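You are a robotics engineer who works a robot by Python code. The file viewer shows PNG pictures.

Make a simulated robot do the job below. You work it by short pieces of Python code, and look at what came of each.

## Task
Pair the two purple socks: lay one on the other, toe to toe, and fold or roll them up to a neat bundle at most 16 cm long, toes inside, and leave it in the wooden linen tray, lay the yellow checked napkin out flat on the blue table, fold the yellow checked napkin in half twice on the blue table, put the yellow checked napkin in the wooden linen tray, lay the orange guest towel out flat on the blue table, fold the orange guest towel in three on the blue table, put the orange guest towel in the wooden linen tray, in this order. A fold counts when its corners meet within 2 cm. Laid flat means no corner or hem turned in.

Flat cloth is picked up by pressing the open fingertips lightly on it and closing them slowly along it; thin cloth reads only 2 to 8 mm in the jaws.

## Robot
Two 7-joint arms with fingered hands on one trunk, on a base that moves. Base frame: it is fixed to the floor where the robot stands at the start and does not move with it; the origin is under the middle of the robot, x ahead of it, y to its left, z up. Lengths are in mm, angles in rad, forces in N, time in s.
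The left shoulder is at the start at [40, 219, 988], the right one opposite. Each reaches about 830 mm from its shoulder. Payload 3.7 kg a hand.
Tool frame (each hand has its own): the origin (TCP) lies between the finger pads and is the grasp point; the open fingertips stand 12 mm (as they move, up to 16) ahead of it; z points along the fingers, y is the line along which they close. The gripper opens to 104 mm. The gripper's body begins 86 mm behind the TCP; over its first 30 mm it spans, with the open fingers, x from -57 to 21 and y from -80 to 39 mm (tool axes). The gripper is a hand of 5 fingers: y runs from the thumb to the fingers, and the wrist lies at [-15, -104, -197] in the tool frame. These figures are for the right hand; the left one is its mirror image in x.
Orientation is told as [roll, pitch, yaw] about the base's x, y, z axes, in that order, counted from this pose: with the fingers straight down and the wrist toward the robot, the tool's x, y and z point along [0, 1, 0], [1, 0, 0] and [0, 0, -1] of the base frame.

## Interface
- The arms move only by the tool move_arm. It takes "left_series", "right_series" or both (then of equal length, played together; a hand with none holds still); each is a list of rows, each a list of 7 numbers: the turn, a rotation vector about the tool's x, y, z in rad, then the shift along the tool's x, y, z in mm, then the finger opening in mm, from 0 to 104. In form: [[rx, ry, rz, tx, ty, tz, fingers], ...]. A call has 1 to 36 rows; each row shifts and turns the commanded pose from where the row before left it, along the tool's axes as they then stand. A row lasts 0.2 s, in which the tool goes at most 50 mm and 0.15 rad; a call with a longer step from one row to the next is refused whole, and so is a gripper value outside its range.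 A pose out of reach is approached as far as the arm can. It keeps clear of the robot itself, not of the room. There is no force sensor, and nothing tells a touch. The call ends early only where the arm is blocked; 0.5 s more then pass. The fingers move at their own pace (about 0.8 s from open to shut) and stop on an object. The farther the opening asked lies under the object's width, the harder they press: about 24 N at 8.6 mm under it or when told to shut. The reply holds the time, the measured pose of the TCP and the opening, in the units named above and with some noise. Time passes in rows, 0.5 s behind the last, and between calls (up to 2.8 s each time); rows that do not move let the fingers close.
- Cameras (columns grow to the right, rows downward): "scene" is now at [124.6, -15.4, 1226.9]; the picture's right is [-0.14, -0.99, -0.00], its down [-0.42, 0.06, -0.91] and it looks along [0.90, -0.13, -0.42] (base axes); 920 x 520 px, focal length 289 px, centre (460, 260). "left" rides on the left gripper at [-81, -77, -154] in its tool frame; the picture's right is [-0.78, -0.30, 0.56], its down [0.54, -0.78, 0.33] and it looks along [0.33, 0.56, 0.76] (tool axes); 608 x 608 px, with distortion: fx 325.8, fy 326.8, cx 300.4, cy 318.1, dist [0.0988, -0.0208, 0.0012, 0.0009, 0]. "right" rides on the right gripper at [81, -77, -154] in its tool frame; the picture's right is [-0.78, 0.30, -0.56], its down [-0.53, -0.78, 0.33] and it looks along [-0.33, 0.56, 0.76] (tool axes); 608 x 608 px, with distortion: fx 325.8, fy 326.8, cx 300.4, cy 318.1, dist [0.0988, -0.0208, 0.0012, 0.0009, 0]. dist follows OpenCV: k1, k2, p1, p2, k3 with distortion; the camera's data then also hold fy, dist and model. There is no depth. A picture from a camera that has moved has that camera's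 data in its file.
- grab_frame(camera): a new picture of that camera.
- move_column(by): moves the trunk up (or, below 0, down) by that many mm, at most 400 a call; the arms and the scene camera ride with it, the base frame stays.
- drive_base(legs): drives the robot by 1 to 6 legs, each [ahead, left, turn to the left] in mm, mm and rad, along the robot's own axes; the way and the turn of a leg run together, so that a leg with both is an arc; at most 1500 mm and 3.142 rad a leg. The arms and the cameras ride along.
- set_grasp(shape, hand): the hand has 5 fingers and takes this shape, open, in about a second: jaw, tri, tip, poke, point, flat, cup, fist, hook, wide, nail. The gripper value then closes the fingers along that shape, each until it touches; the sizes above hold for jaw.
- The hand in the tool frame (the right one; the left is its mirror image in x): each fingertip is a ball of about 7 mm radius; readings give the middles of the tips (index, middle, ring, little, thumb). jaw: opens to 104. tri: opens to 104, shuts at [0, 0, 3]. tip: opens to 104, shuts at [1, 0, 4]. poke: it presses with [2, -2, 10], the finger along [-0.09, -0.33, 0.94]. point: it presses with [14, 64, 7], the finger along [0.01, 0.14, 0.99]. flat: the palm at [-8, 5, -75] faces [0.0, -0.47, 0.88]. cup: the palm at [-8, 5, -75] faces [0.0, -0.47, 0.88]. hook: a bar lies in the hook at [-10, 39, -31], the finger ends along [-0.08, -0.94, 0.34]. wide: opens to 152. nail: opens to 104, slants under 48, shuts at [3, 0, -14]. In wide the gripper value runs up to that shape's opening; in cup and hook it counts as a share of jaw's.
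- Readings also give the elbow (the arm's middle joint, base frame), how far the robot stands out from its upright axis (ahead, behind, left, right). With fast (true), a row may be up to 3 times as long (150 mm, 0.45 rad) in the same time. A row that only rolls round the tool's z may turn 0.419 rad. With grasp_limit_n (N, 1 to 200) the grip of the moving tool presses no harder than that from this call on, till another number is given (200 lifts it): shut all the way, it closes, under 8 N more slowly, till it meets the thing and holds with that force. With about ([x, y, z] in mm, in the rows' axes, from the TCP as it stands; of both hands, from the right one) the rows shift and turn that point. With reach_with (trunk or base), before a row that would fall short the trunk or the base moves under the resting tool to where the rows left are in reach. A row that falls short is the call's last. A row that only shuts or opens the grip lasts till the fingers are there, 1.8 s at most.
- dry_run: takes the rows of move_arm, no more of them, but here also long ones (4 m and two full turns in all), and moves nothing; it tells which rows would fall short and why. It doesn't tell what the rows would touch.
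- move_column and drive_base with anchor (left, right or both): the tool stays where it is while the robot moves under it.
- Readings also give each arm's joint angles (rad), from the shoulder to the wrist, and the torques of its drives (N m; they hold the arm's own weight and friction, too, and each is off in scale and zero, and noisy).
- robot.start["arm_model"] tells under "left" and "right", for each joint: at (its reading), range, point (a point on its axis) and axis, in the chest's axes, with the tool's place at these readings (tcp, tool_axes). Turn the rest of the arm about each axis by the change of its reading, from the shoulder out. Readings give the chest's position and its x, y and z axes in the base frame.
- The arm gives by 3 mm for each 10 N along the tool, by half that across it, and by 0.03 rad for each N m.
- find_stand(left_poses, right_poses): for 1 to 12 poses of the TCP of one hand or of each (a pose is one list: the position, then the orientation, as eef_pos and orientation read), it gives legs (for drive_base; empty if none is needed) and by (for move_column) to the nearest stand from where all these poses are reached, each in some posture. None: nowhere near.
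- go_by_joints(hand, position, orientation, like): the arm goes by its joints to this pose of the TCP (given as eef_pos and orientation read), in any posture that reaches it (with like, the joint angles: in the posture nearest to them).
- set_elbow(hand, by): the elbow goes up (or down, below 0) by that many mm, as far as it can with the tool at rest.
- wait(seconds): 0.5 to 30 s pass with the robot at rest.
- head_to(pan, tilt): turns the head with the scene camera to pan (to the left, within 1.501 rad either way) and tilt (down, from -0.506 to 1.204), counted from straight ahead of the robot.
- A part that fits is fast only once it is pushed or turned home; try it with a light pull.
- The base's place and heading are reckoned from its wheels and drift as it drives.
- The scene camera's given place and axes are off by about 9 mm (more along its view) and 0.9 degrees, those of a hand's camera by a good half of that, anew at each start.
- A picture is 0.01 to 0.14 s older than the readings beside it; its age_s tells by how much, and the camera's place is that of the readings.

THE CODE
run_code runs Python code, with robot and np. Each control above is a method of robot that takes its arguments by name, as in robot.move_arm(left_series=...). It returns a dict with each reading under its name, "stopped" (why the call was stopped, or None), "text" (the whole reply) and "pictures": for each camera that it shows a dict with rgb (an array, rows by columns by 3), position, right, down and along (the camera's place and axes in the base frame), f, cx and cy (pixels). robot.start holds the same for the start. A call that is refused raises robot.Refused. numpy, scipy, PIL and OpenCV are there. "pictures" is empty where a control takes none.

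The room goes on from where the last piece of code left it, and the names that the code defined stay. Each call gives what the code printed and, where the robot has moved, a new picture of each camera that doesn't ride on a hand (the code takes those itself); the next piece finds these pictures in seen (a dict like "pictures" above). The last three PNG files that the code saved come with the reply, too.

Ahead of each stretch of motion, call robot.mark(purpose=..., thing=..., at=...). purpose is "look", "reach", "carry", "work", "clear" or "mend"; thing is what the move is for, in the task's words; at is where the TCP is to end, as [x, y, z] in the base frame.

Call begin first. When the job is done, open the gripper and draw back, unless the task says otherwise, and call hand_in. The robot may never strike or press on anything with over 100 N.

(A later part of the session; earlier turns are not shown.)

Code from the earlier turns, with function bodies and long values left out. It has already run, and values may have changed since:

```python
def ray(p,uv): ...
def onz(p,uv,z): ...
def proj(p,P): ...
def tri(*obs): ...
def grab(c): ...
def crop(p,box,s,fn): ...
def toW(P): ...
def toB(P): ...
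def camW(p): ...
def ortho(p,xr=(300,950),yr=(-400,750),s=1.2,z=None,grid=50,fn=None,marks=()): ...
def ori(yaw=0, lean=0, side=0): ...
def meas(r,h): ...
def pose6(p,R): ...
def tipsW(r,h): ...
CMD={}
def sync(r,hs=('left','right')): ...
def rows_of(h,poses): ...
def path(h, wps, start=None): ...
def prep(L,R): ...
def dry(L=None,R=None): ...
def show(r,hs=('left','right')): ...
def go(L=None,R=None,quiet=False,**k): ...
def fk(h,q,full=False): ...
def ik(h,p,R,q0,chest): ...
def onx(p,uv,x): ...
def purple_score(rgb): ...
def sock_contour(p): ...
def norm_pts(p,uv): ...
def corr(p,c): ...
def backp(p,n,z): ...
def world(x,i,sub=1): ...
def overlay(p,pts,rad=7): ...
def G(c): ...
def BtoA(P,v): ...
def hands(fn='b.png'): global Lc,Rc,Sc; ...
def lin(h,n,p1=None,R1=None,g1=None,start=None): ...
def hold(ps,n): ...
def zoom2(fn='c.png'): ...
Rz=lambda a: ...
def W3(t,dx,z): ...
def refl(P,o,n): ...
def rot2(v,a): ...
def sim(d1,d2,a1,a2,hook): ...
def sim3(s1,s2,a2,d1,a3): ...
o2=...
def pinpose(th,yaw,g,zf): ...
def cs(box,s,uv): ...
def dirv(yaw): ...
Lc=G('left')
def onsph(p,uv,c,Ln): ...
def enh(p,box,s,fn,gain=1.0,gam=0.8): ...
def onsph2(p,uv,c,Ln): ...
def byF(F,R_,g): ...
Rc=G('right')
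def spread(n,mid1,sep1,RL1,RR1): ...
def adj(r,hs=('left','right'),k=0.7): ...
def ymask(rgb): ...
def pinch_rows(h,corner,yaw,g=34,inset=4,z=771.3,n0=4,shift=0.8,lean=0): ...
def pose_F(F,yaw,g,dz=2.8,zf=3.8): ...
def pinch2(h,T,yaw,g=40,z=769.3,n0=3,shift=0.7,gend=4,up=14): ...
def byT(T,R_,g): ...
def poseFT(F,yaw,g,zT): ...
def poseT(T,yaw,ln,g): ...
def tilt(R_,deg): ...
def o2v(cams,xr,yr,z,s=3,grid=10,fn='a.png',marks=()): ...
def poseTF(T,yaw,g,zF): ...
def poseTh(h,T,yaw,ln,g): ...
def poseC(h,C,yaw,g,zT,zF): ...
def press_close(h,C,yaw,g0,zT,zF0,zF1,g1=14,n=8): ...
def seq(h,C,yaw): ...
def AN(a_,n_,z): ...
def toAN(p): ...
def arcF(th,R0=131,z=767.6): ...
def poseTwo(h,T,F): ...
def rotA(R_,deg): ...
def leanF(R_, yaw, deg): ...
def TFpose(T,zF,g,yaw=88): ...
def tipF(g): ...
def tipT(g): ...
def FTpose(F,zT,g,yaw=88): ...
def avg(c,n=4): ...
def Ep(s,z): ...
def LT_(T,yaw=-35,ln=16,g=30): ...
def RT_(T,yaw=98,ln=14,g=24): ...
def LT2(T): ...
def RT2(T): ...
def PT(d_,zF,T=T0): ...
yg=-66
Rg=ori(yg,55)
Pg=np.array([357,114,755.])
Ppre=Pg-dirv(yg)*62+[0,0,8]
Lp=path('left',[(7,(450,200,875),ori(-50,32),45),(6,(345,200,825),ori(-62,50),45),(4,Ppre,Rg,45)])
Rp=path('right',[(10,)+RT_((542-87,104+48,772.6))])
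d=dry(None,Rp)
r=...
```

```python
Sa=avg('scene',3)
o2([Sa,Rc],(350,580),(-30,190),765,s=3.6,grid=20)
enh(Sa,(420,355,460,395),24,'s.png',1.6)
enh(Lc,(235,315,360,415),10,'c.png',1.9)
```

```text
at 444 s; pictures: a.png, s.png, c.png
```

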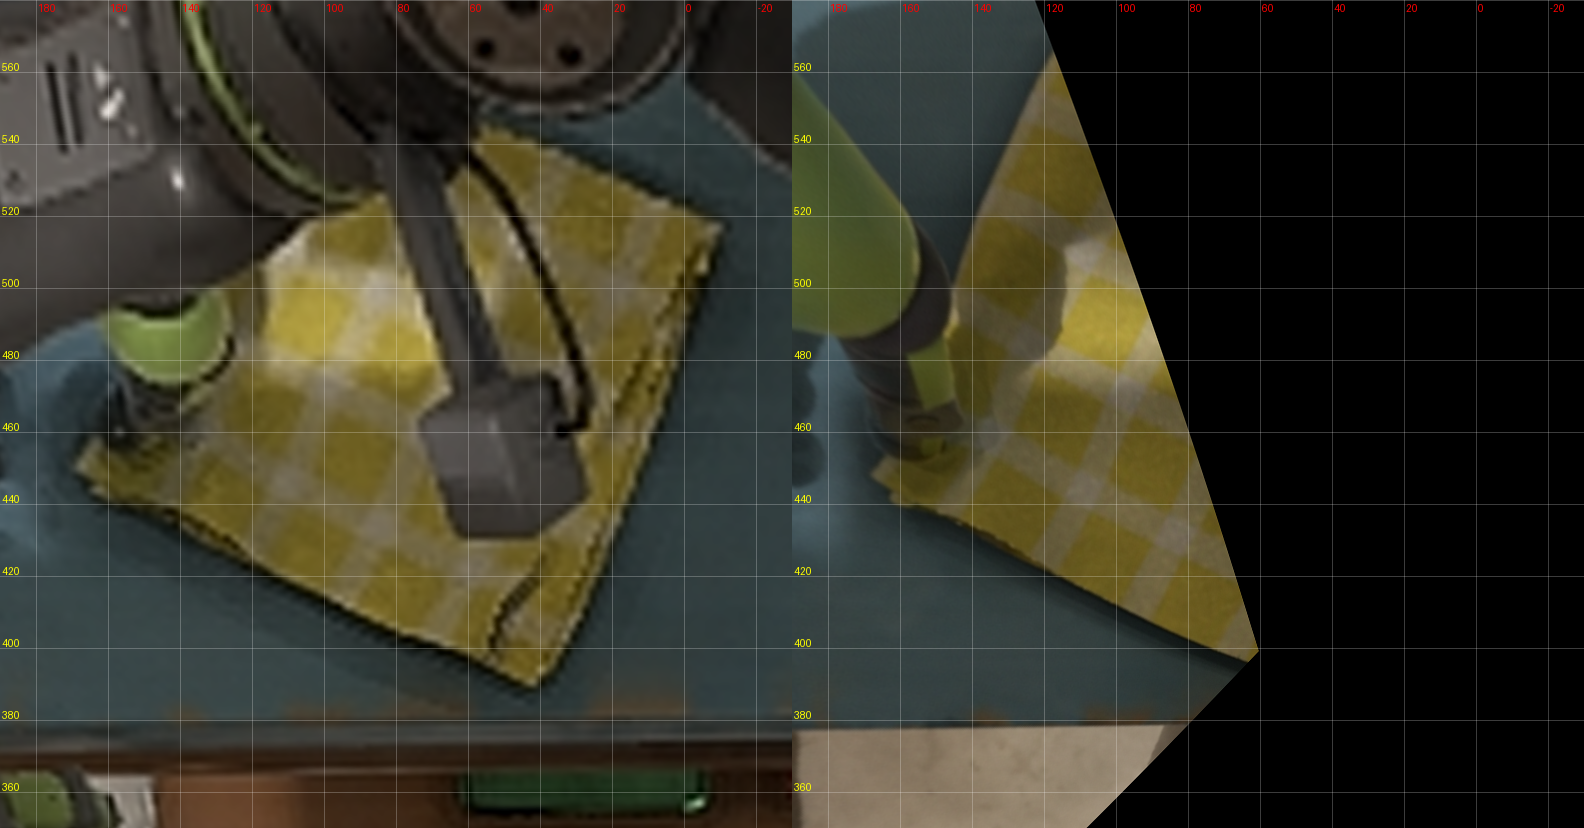

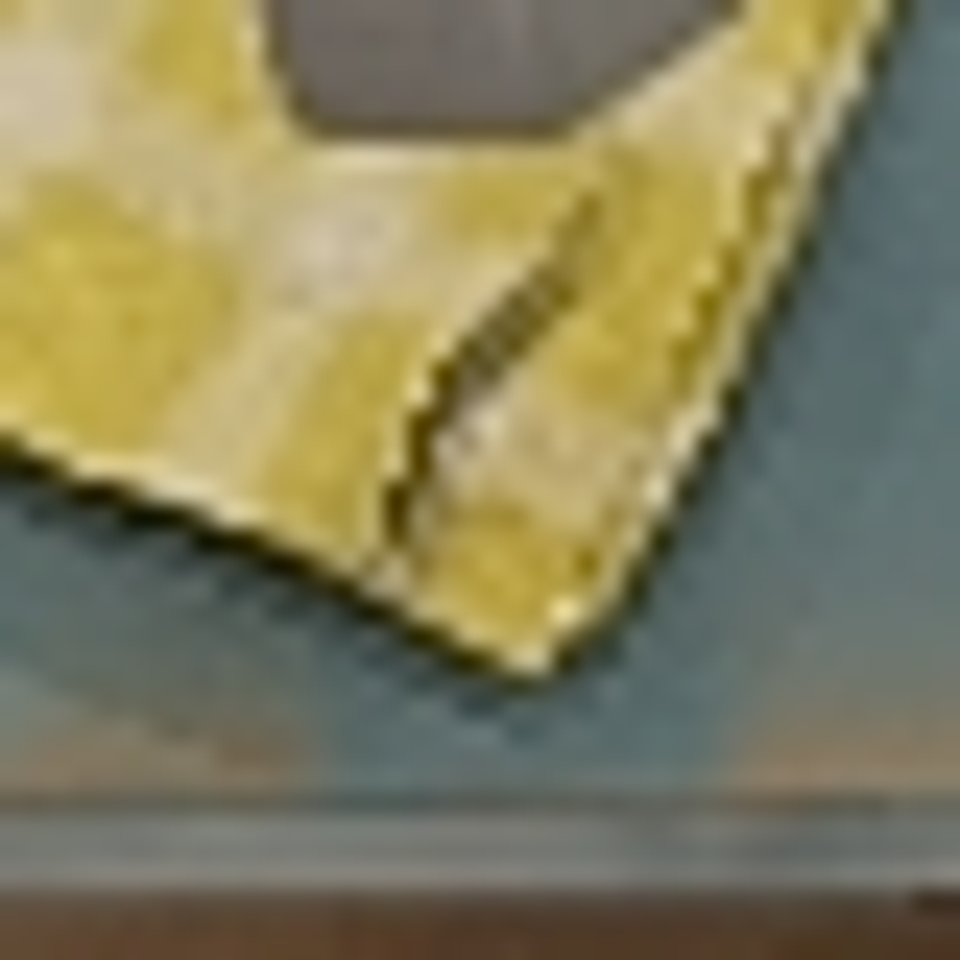

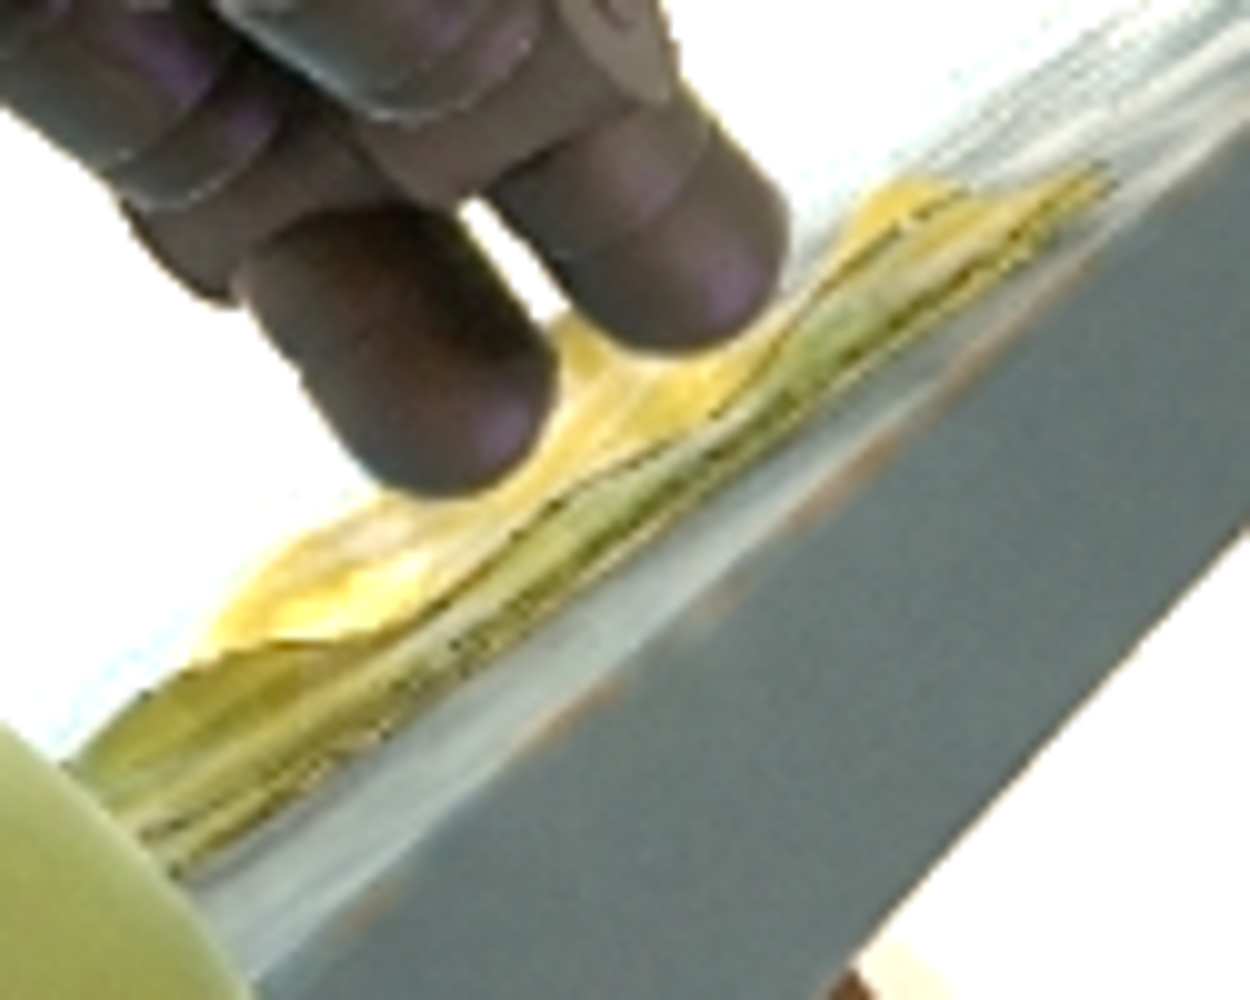

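```python
def LT3(T): return poseTh('left',T,-70,22,24)
def RT3(T): return poseTh('right',T,92,22,24)
Rp=path('right',[(3,)+RT_((455,150,800)),(8,)+RT3((402,16,805))])
Lp=path('left',[(4,(335,195,825),ori(-66,48),40),(7,)+LT3((466,178,810))])
d=dry(Lp,Rp)
if 'short' not in d['text']:
    robot.mark(purpose='mend',thing='yellow checked napkin',at=list(toB(Rp[-1][0])))
    r=go(Lp,Rp);hands()
    o2([Lc,Rc],(360,580),(-30,200),766,s=3.4,grid=20)
```

```text
left_series 11 max step 27.7 max turn 0.066
right_series 11 max step 25.0 max turn 0.022
every row is in reach
left fingertips at the last pose, as now bent (base frame): [[694.0, -524.0, 827.0], [712.0, -524.0, 828.0], [727.0, -467.0, 868.0], [739.0, -463.0, 874.0], [702.0, -468.0, 806.0]]
right fingertips at the last pose, as now bent (base frame): [[592.0, -574.0, 819.0], [609.0, -579.0, 819.0], [611.0, -628.0, 865.0], [621.0, -635.0, 870.0], [590.0, -611.0, 806.0]]
t 447.1
left at [469.9 162.4 820.2] err [-2.1 -0.4 -0. ] rot err(mrad) [-7.9  1.1 -2.8] w 25.0 cmd 24.0 tipz [823.1 823.5 868.7 874.2 809.4]
    q [1.443, 1.335, -2.072, 2.166, -0.66, 0.253, 1.682] tau [7.2, 1.45, 5.8, 2.96, 0.18, -0.1, 0.04]
right at [403.2  34.2 816.9] err [1.3 1.8 1.7] rot err(mrad) [-1.  -0.  -2.7] w 24.7 cmd 24.0 tipz [820.3 819.3 866.5 871.3 807. ]
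    q [0.602, 0.712, -1.141, 2.21, 1.248, -0.777, -0.468] tau [7.04, 2.17, 5.43, 3.78, 0.31, 0.83, 0.07]
at 447 s; pictures: scene, b.png, a.png
```

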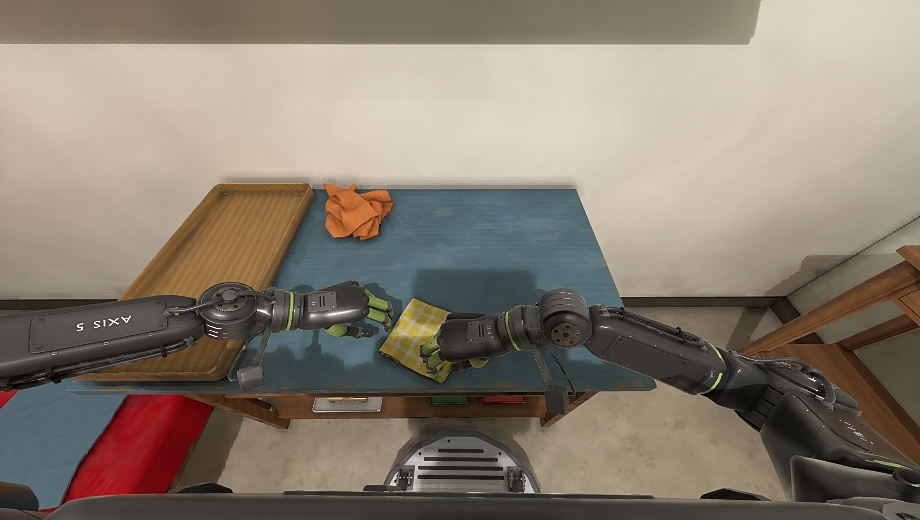

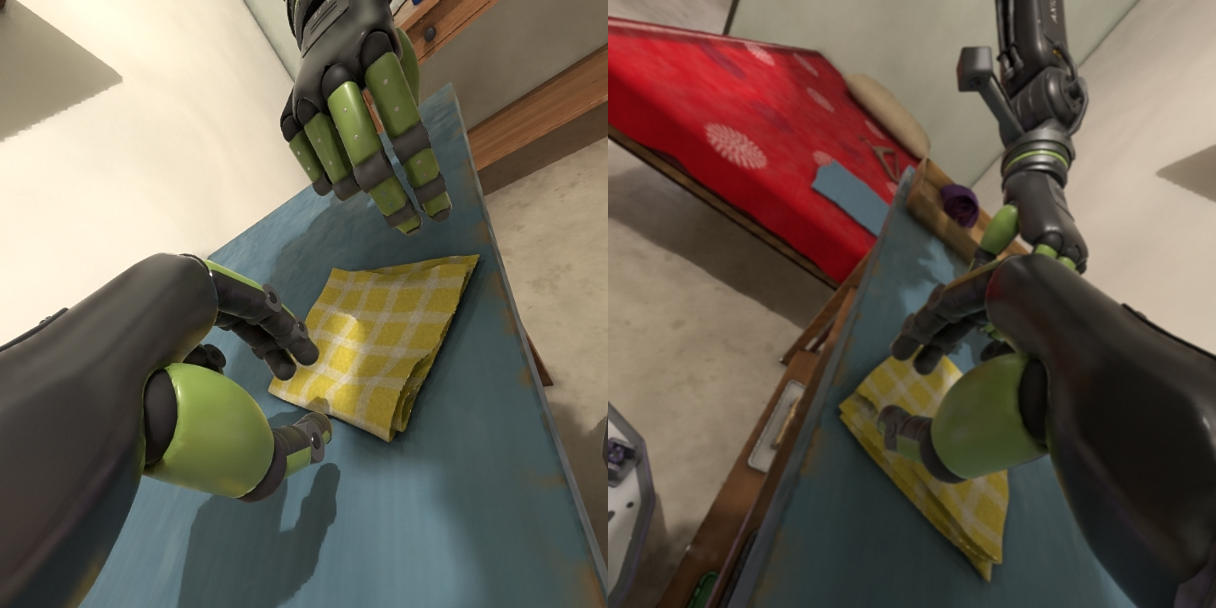

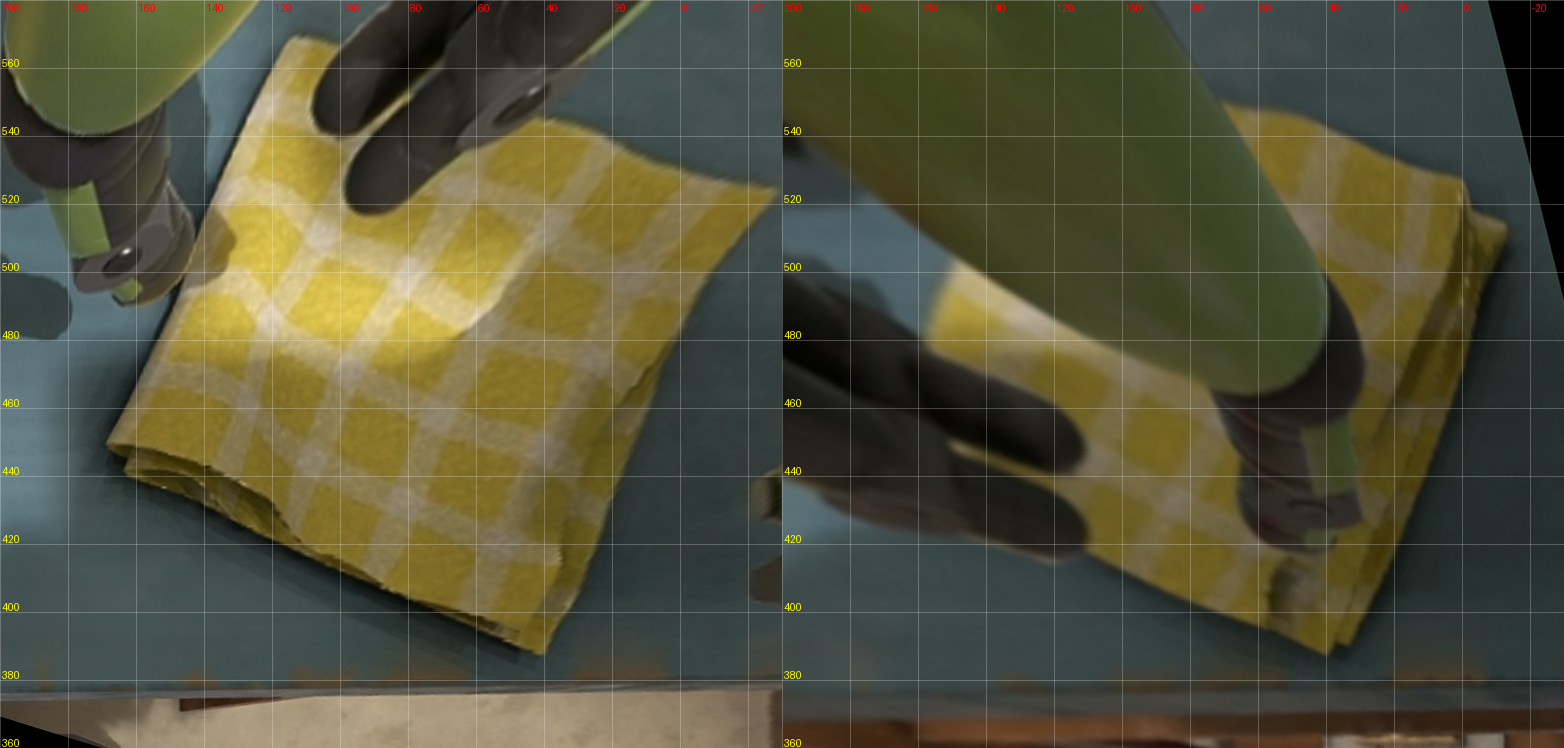

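```python
def LTF(T,zF,yaw=-98,g=28):
    a=tipF(g);b=tipT(g);ln=np.degrees(np.arcsin(np.clip((zF-T[2]+(a[2]-b[2]))/(14+g),-.6,.6)))
    return poseTh('left',T,yaw,ln,g)
Tb=np.array([466,169.5,770.3])
Lp=path('left',[(5,)+LTF(Tb+[1,3,0],788),(1,)+LTF(Tb,788),(5,None,None,None),(4,)+LTF(Tb,776.3),(1,None,None,None),(4,)+LTF(Tb+[0,12,45],830)])
Rp=path('right',[(5,)+RT3((401,18,770.6)),(1,None,None,None),(4,)+RT3((407.5,32.5,770.8)),(1,None,None,None),(2,)+RT3((403,22,776)),(3,)+RT3((402,16,800)),(4,)+RT3((415,25,808))])
d=dry(Lp,Rp)
if 'short' not in d['text']:
    robot.mark(purpose='work',thing='yellow checked napkin',at=list(toB(Rp[9][0])))
    r=go(Lp,Rp);hands()
    o2([Lc,Rc],(360,580),(-30,200),766,s=3.4,grid=20)
```

```text
left_series 20 max step 17.2 max turn 0.099
right_series 20 max step 10.2 max turn 0.000
every row is in reach
left fingertips at the last pose, as now bent (base frame): [[678.0, -505.0, 829.0], [694.0, -513.0, 829.0], [730.0, -479.0, 875.0], [741.0, -480.0, 880.0], [703.0, -476.0, 816.0]]
right fingertips at the last pose, as now bent (base frame): [[607.0, -569.0, 822.0], [624.0, -575.0, 822.0], [626.0, -624.0, 868.0], [636.0, -630.0, 873.0], [605.0, -607.0, 808.0]]
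t 452.3
left at [463.5 162.7 824.7] err [-0.5 -0.6 -1.5] rot err(mrad) [-6.   1.8  2. ] w 28.2 cmd 28.0 tipz [828.9 829.4 873.3 878.8 814.3]
    q [1.417, 1.182, -1.929, 1.929, -0.579, 0.791, 1.457] tau [9.36, 1.43, 5.96, 1.74, 0.63, 0.09, 0.09]
right at [415.8  43.7 819.2] err [0.9 2.4 1. ] rot err(mrad) [-1.9 -1.9 -4.5] w 24.7 cmd 24.0 tipz [822.6 821.6 868.9 873.7 809.3]
    q [0.63, 0.672, -1.138, 2.169, 1.264, -0.792, -0.469] tau [6.78, 1.84, 5.78, 4.47, 0.23, 0.83, 0.09]
at 452 s; pictures: scene, b.png, a.png
```

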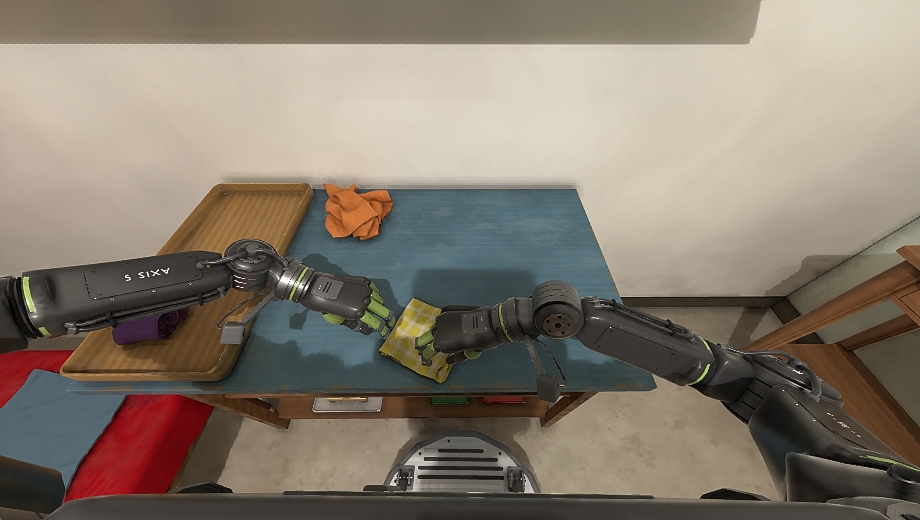

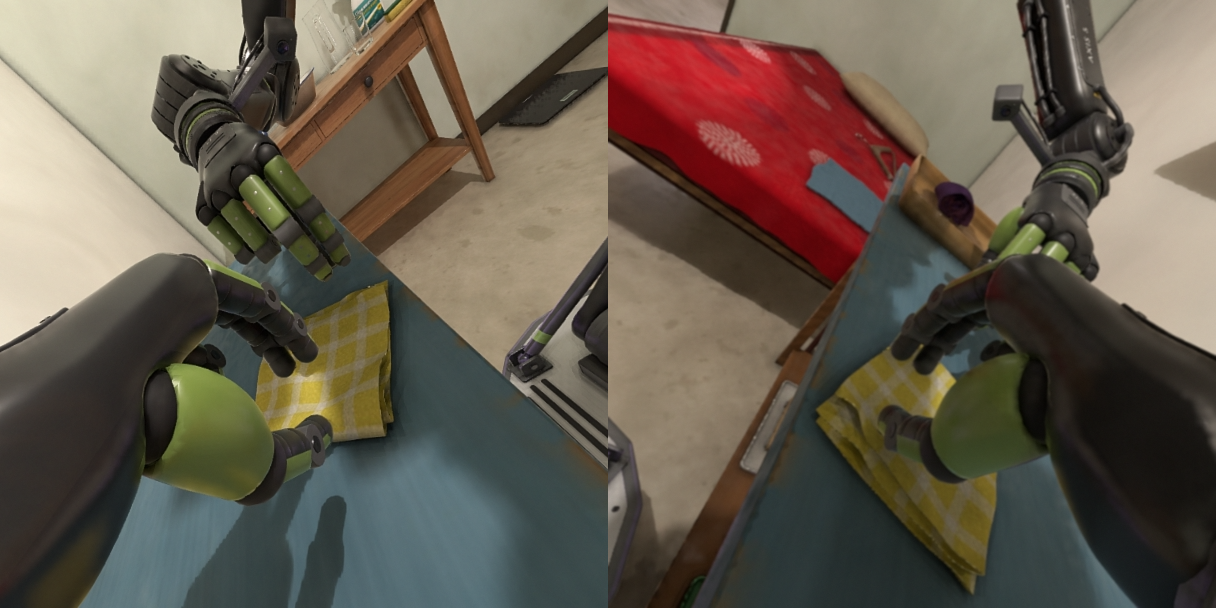

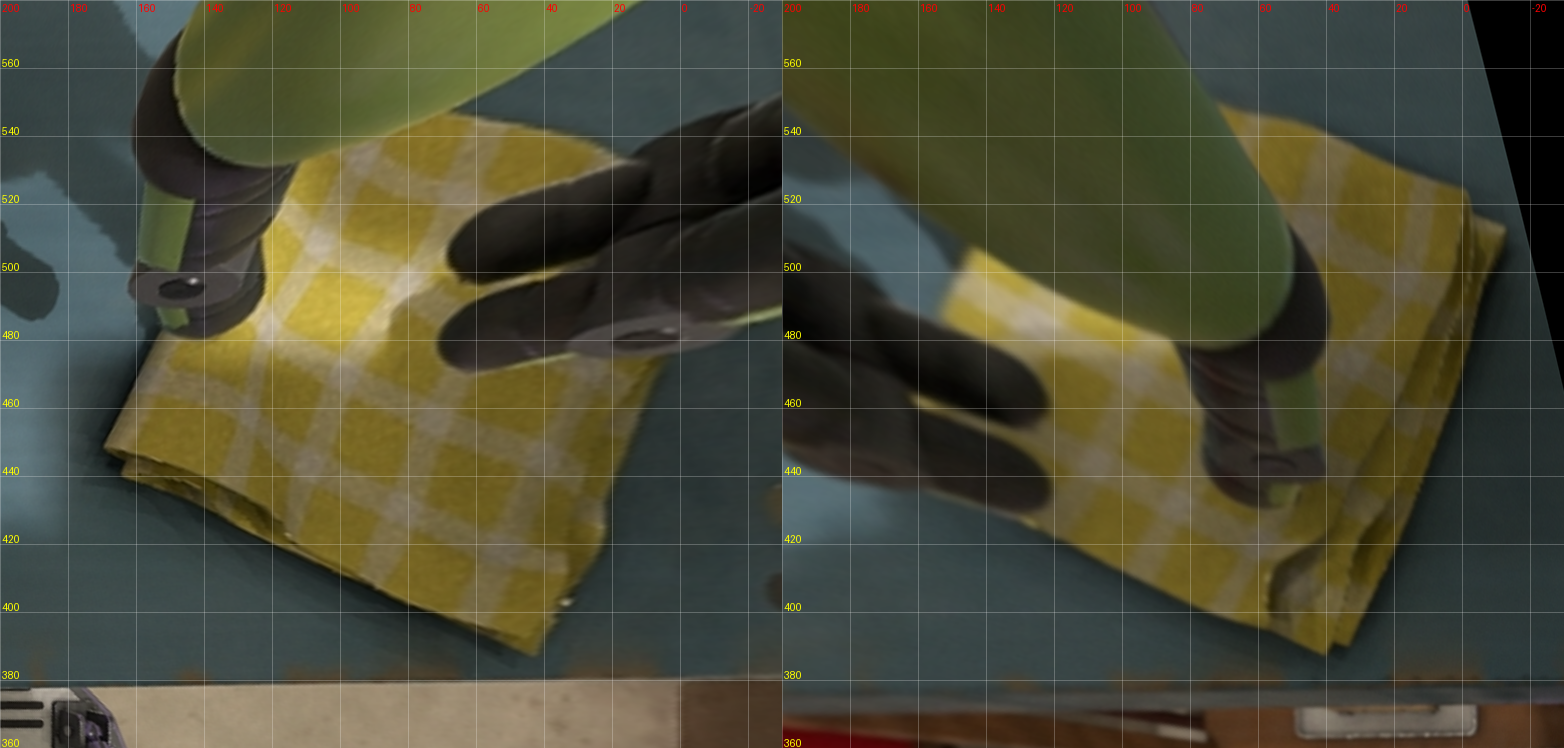

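```python
La=avg('left',2);Ra=avg('right',3)
bl=(350,265,410,345);br=(195,375,265,445)
enh(La,bl,14,'a.png',1.7);enh(Ra,br,14,'c.png',2.0)
```

```text
at 452 s; pictures: a.png, c.png
```

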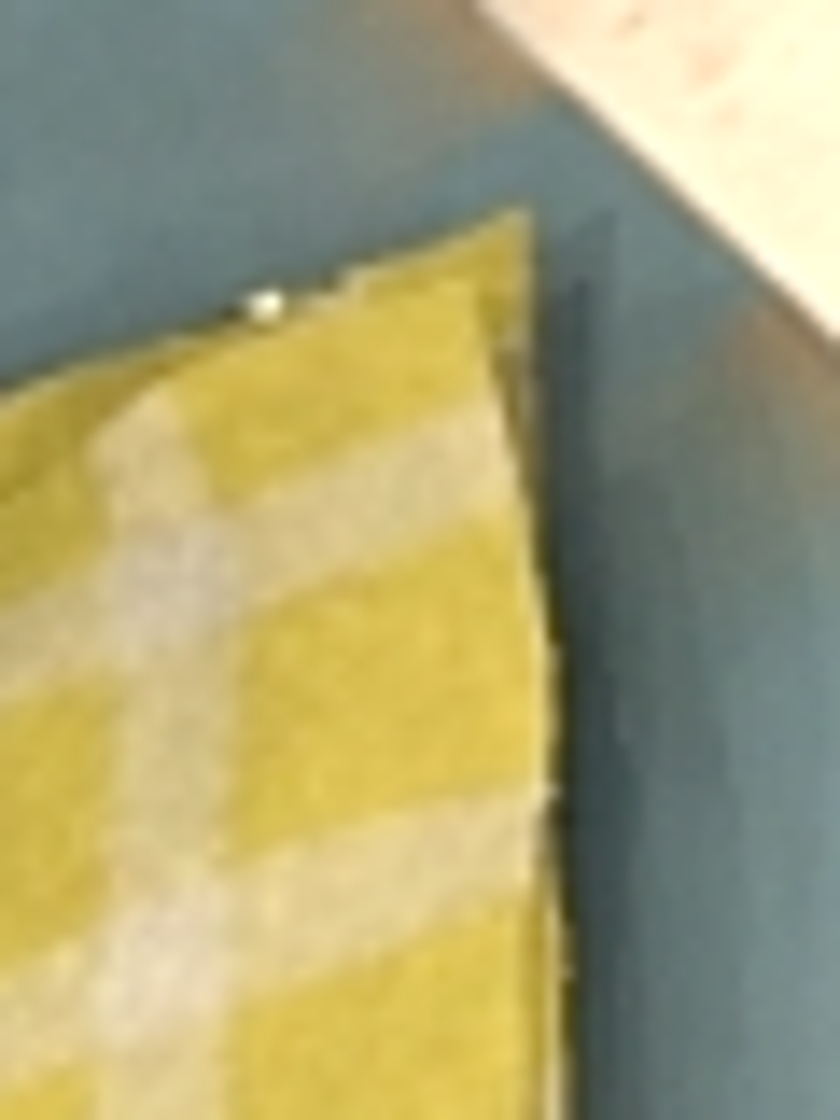

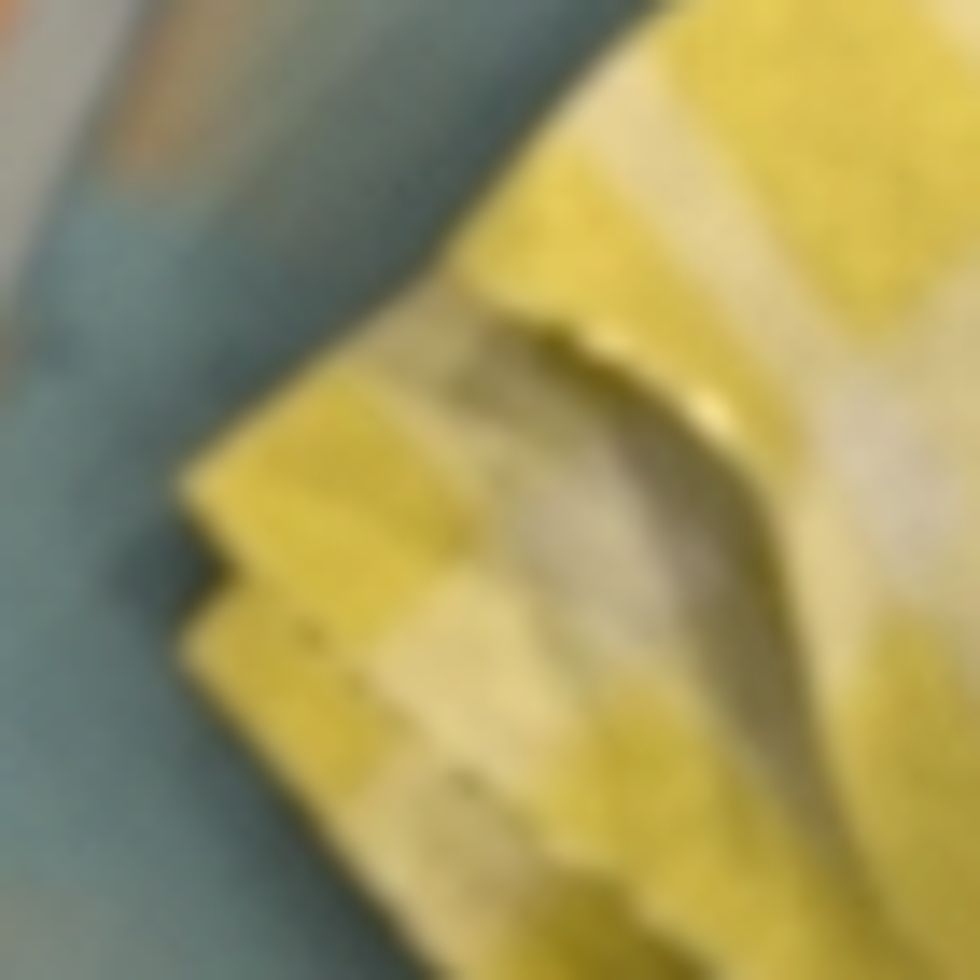

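```python
C={}
for nm,a,b in [('LT',(478,283),(440,268)),('LB',(532,205),(175,488))]:
    X,e=tri((La,cs(bl,14,a)),(Ra,cs(br,14,b)));print(nm,X.round(1),e);C[nm]=X
C['RB']=onz(Ra,cs(br,14,(175,655)),C['LB'][2]-2.5);print(C['RB'])
for a,b in [('LT','LB'),('LT','RB'),('LB','RB')]: print(a,b,np.linalg.norm(C[a]-C[b]).round(1))
```

```text
LT [393.   53.  770.3] [0.8, 0.8]
LB [387.1  41.1 764.3] [0.9, 0.9]
[391.5  35.8 761.8]
LT LB 14.5
LT RB 19.2
LB RB 7.3
at 452 s; pictures: none, as the robot has not moved
```

```python
def RT4(T,yaw=122): return poseTh('right',T,yaw,9,88)
Lp=path('left',[(5,)+LTF(Tb+[1,3,0],788,yaw=-85,g=20),(1,)+LTF(Tb,785,yaw=-85,g=20),(8,None,None,None),(4,)+LTF(Tb+[0,14,45],830,yaw=-85,g=20)])
Rp=path('right',[(6,)+RT4((405,33,792)),(3,)+RT4((405.3,33.2,769.8)),(1,None,None,None),(3,)+RT4((409.6,42.8,769.8)),(1,None,None,None),(4,)+RT4((408,38,806))])
d=dry(Lp,Rp)
if 'short' not in d['text']:
    robot.mark(purpose='work',thing='yellow checked napkin',at=list(toB(Rp[12][0])))
    r=go(Lp,Rp);hands()
    o2([Lc,Rc],(360,580),(-30,200),766,s=3.4,grid=20)
```

```text
left_series 18 max step 15.9 max turn 0.102
right_series 18 max step 12.3 max turn 0.095
every row is in reach
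left fingertips at the last pose, as now bent (base frame): [[687.0, -504.0, 832.0], [704.0, -509.0, 832.0], [733.0, -462.0, 872.0], [744.0, -460.0, 877.0], [705.0, -470.0, 814.0]]
right fingertips at the last pose, as now bent (base frame): [[579.0, -525.0, 816.0], [597.0, -521.0, 816.0], [620.0, -552.0, 871.0], [632.0, -551.0, 877.0], [596.0, -561.0, 811.0]]
t 456.3
left at [467.7 168.6 825.5] err [-0.  -1.4 -0.6] rot err(mrad) [-3.8 -0.3 -0.5] w 20.8 cmd 20.0 tipz [829.9 829.4 871.6 876.7 814.4]
    q [1.309, 1.3, -1.883, 1.998, -0.45, 0.621, 1.372] tau [8.36, 3.23, 6.1, 2.27, 0.43, 0.2, 0.18]
right at [383.6  82.2 817.3] err [1.7 1.5 1.1] rot err(mrad) [-3.7  0.  -3. ] w 89.0 cmd 88.0 tipz [821.9 821.4 871.7 877.2 806.4]
    q [0.906, 0.353, -1.311, 1.96, 1.494, -1.161, -0.719] tau [9.51, -1.11, 6.28, 3.53, 0.58, 0.68, -0.02]
at 456 s; pictures: scene, b.png, a.png
```

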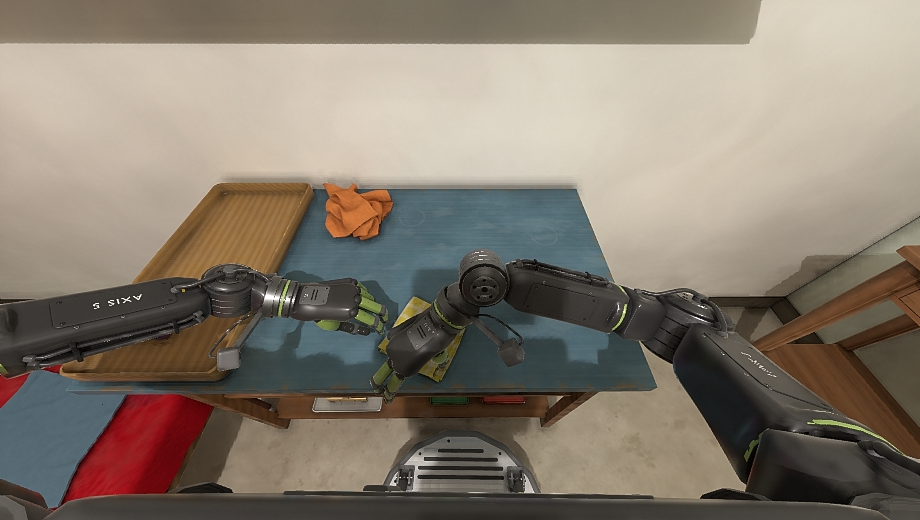

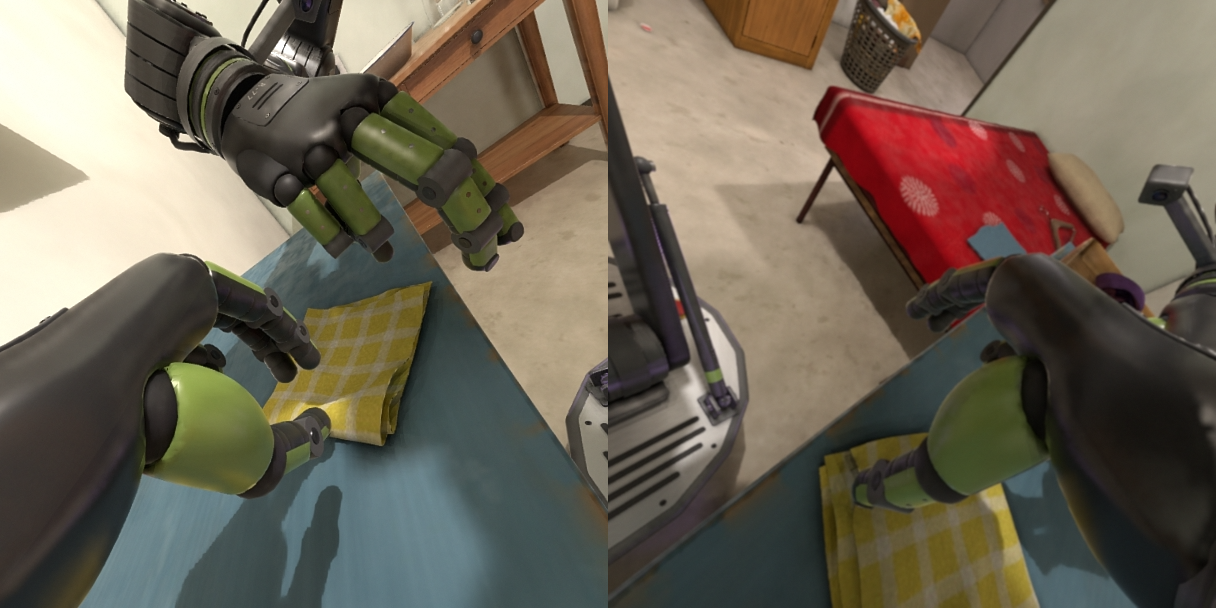

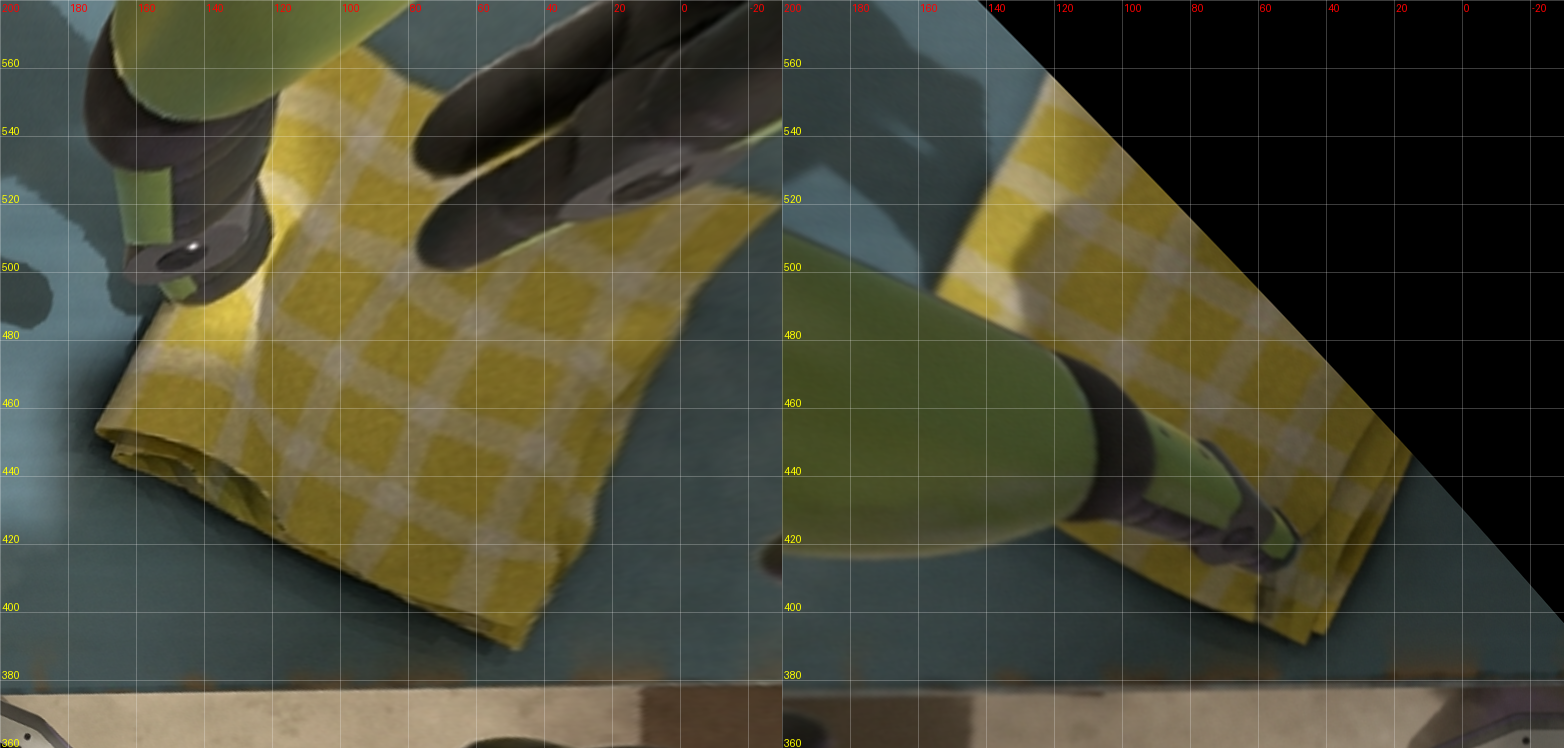

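```python
def RF(F,yaw,ln=-8,g=88):
    R_=ori(yaw,ln);return np.array(F,float)-R_@(tipF(g)+[-3,0,0]),R_,g
Pg=np.array([360,131,757.]);Ppre=Pg-dirv(yg)*64+[0,0,6]
Rp=path('right',[(5,)+RF((457,70,797),122),(3,)+RF((457,70,771.3),122),(1,None,None,None),(10,)+RF((394,113,771.3),80),(1,None,None,None),(3,)+RF((398,108,800),82),(6,(450,20,850),ori(95,15),50)])
Lp=path('left',[(6,(390,225,850),ori(-70,38),40),(5,(338,205,805),ori(-66,52),45),(4,Ppre,Rg,45)])
Lp=hold(Lp,len(Rp)-len(Lp))
d=dry(Lp,Rp)
if 'short' not in d['text']:
    robot.mark(purpose='carry',thing='yellow checked napkin',at=list(toB(Rp[18][0])))
    r=go(Lp,Rp);hands()
    o2([Sc,Rc],(300,520),(-20,220),765,s=3.3,grid=20)
    enh(Lc,(215,280,415,480),5,'c.png',1.7)
```

```text
left_series 29 max step 19.9 max turn 0.054
right_series 29 max step 30.9 max turn 0.077
every row is in reach
left fingertips at the last pose, as now bent (base frame): [[573.0, -438.0, 774.0], [591.0, -437.0, 775.0], [601.0, -373.0, 789.0], [612.0, -366.0, 790.0], [580.0, -417.0, 746.0]]
right fingertips at the last pose, as now bent (base frame): [[640.0, -571.0, 860.0], [657.0, -576.0, 860.0], [655.0, -649.0, 903.0], [666.0, -654.0, 909.0], [624.0, -670.0, 834.0]]
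t 462.7
left at [333.2 189.1 763. ] err [-0.7 -0.4 -0. ] rot err(mrad) [-4.2 -3.1  0.6] w 42.9 cmd 45.0 tipz [784.9 784.3 788.6 791.  736.2]
    q [0.766, 1.333, -2.171, 1.895, 0.627, 1.1, -0.134] tau [3.77, 7.61, 2.1, 3.3, -0.27, 1.04, 0.07]
right at [450.3  21.3 851.9] err [0.3 1.3 1.9] rot err(mrad) [-0.6 -3.  -6.8] w 50.5 cmd 50.0 tipz [856.6 856.  904.5 909.8 840.5]
    q [0.85, 0.667, -1.138, 2.115, 1.429, -0.956, -0.463] tau [8.57, 1.47, 6.6, 3.18, 0.2, 0.71, 0.0]
at 463 s; pictures: scene, b.png, a.png, c.png
```

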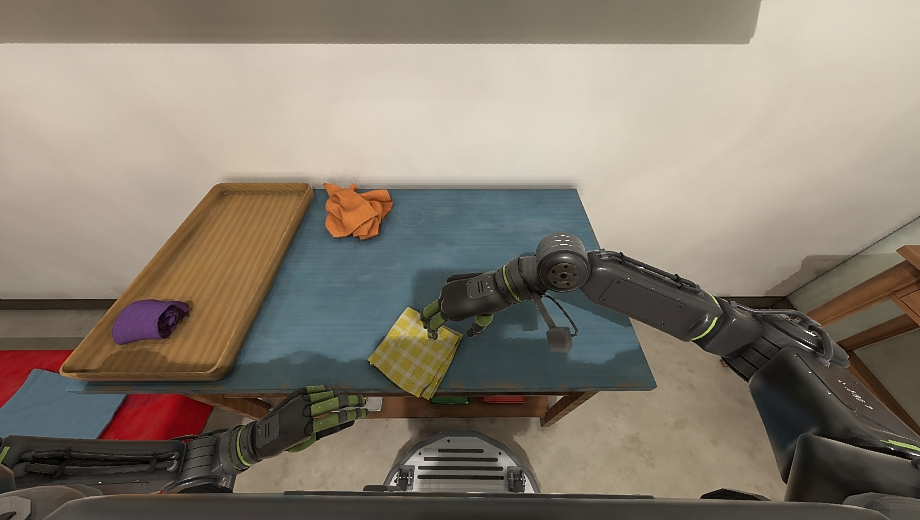

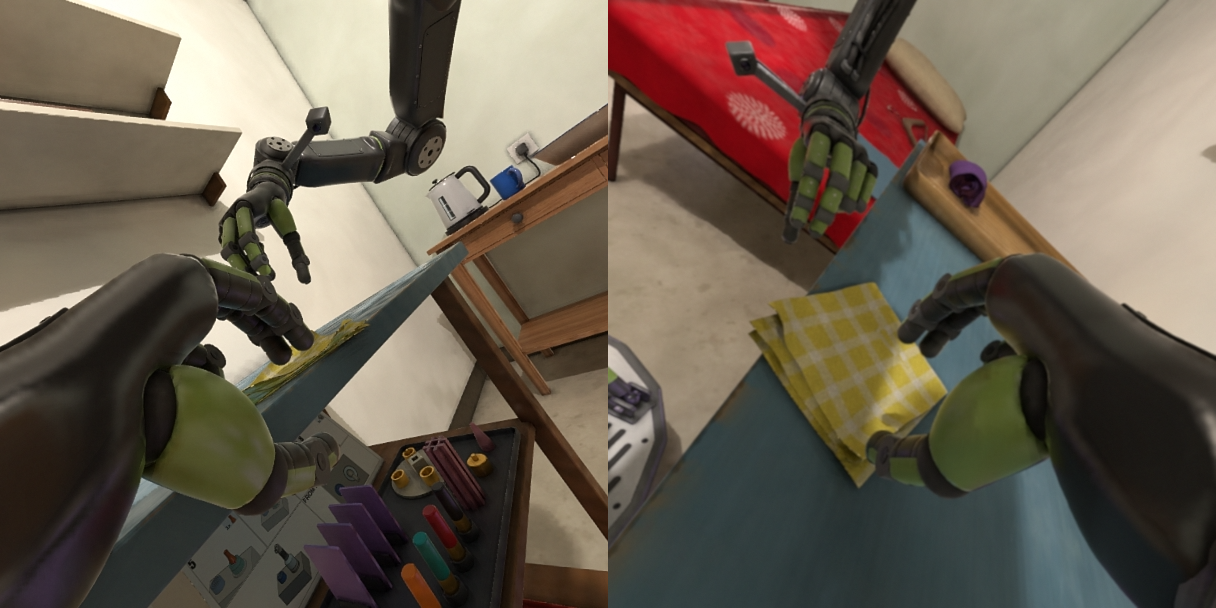

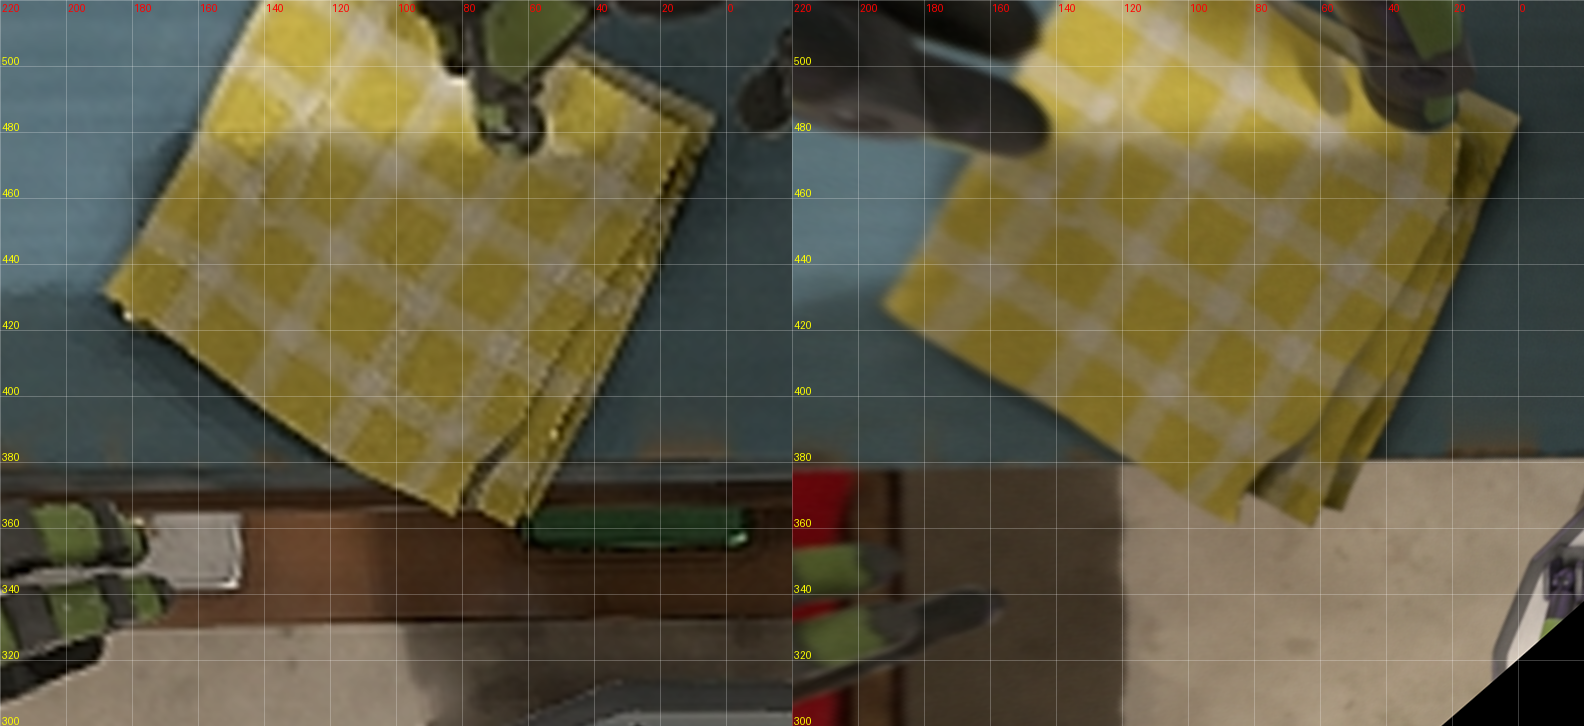

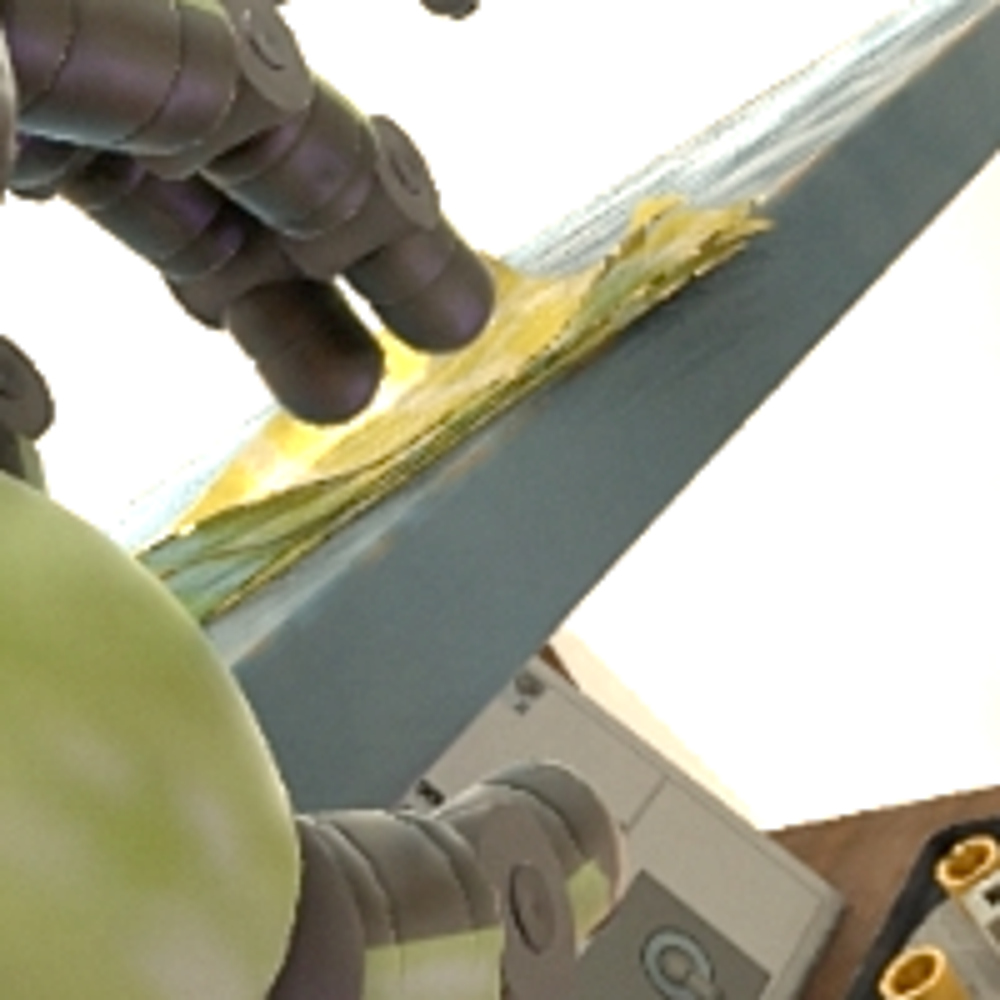

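```python
C0=np.array([453.7,88.6]);y0=131.6
def PC(C,yaw,zT,zF,g=96): return poseC('right',C,yaw,g,zT,zF)
Rp=path('right',[(7,)+PC(C0+[-1,18],y0,796,796),(2,)+PC(C0+[-1,15],y0,780,777),(2,)+PC(C0+[0,8],y0,775,772.5),(2,)+PC(C0,y0,772.5,771),(1,)+PC(C0,y0,770,768.3),(1,None,None,None)])
Rp+=path('right',[(12,)+PC(np.array([414.,87]),90,770,768.3)],start=Rp[-1])
Rp=hold(Rp,1)
d=dry(None,Rp)
if 'short' not in d['text']:
    robot.mark(purpose='carry',thing='yellow checked napkin',at=list(toB(Rp[-1][0])))
    r=go(None,Rp);hands()
    print(tipsW(r,'right').round(1))
    o2([Sc,Rc],(300,520),(-20,220),765,s=3.3,grid=20)
    enh(Lc,(215,280,415,480),5,'c.png',1.7)
```

```text
right_series 28 max step 18.8 max turn 0.098
every row is in reach
right fingertips at the last pose, as now bent (base frame): [[626.0, -515.0, 768.0], [643.0, -521.0, 768.0], [646.0, -562.0, 829.0], [657.0, -567.0, 835.0], [613.0, -579.0, 770.0]]
t 468.5
right at [415.1  87.6 773.8] err [0.6 0.6 1.9] rot err(mrad) [ 3.2  3.  -5.8] w 96.7 cmd 96.0 tipz [769.9 769.5 829.9 835.7 770.8]
    q [0.859, 0.351, -1.398, 2.018, 0.937, -1.108, -0.019] tau [8.55, -0.09, 5.39, 3.03, -0.22, 0.2, 0.13]
[[405.9 142.8 769.9]
 [422.9 144.5 769.5]
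 [440.8  80.7 829.9]
 [452.1  79.1 835.7]
 [414.3  31.8 770.8]]
at 469 s; pictures: scene, b.png, a.png, c.png
```

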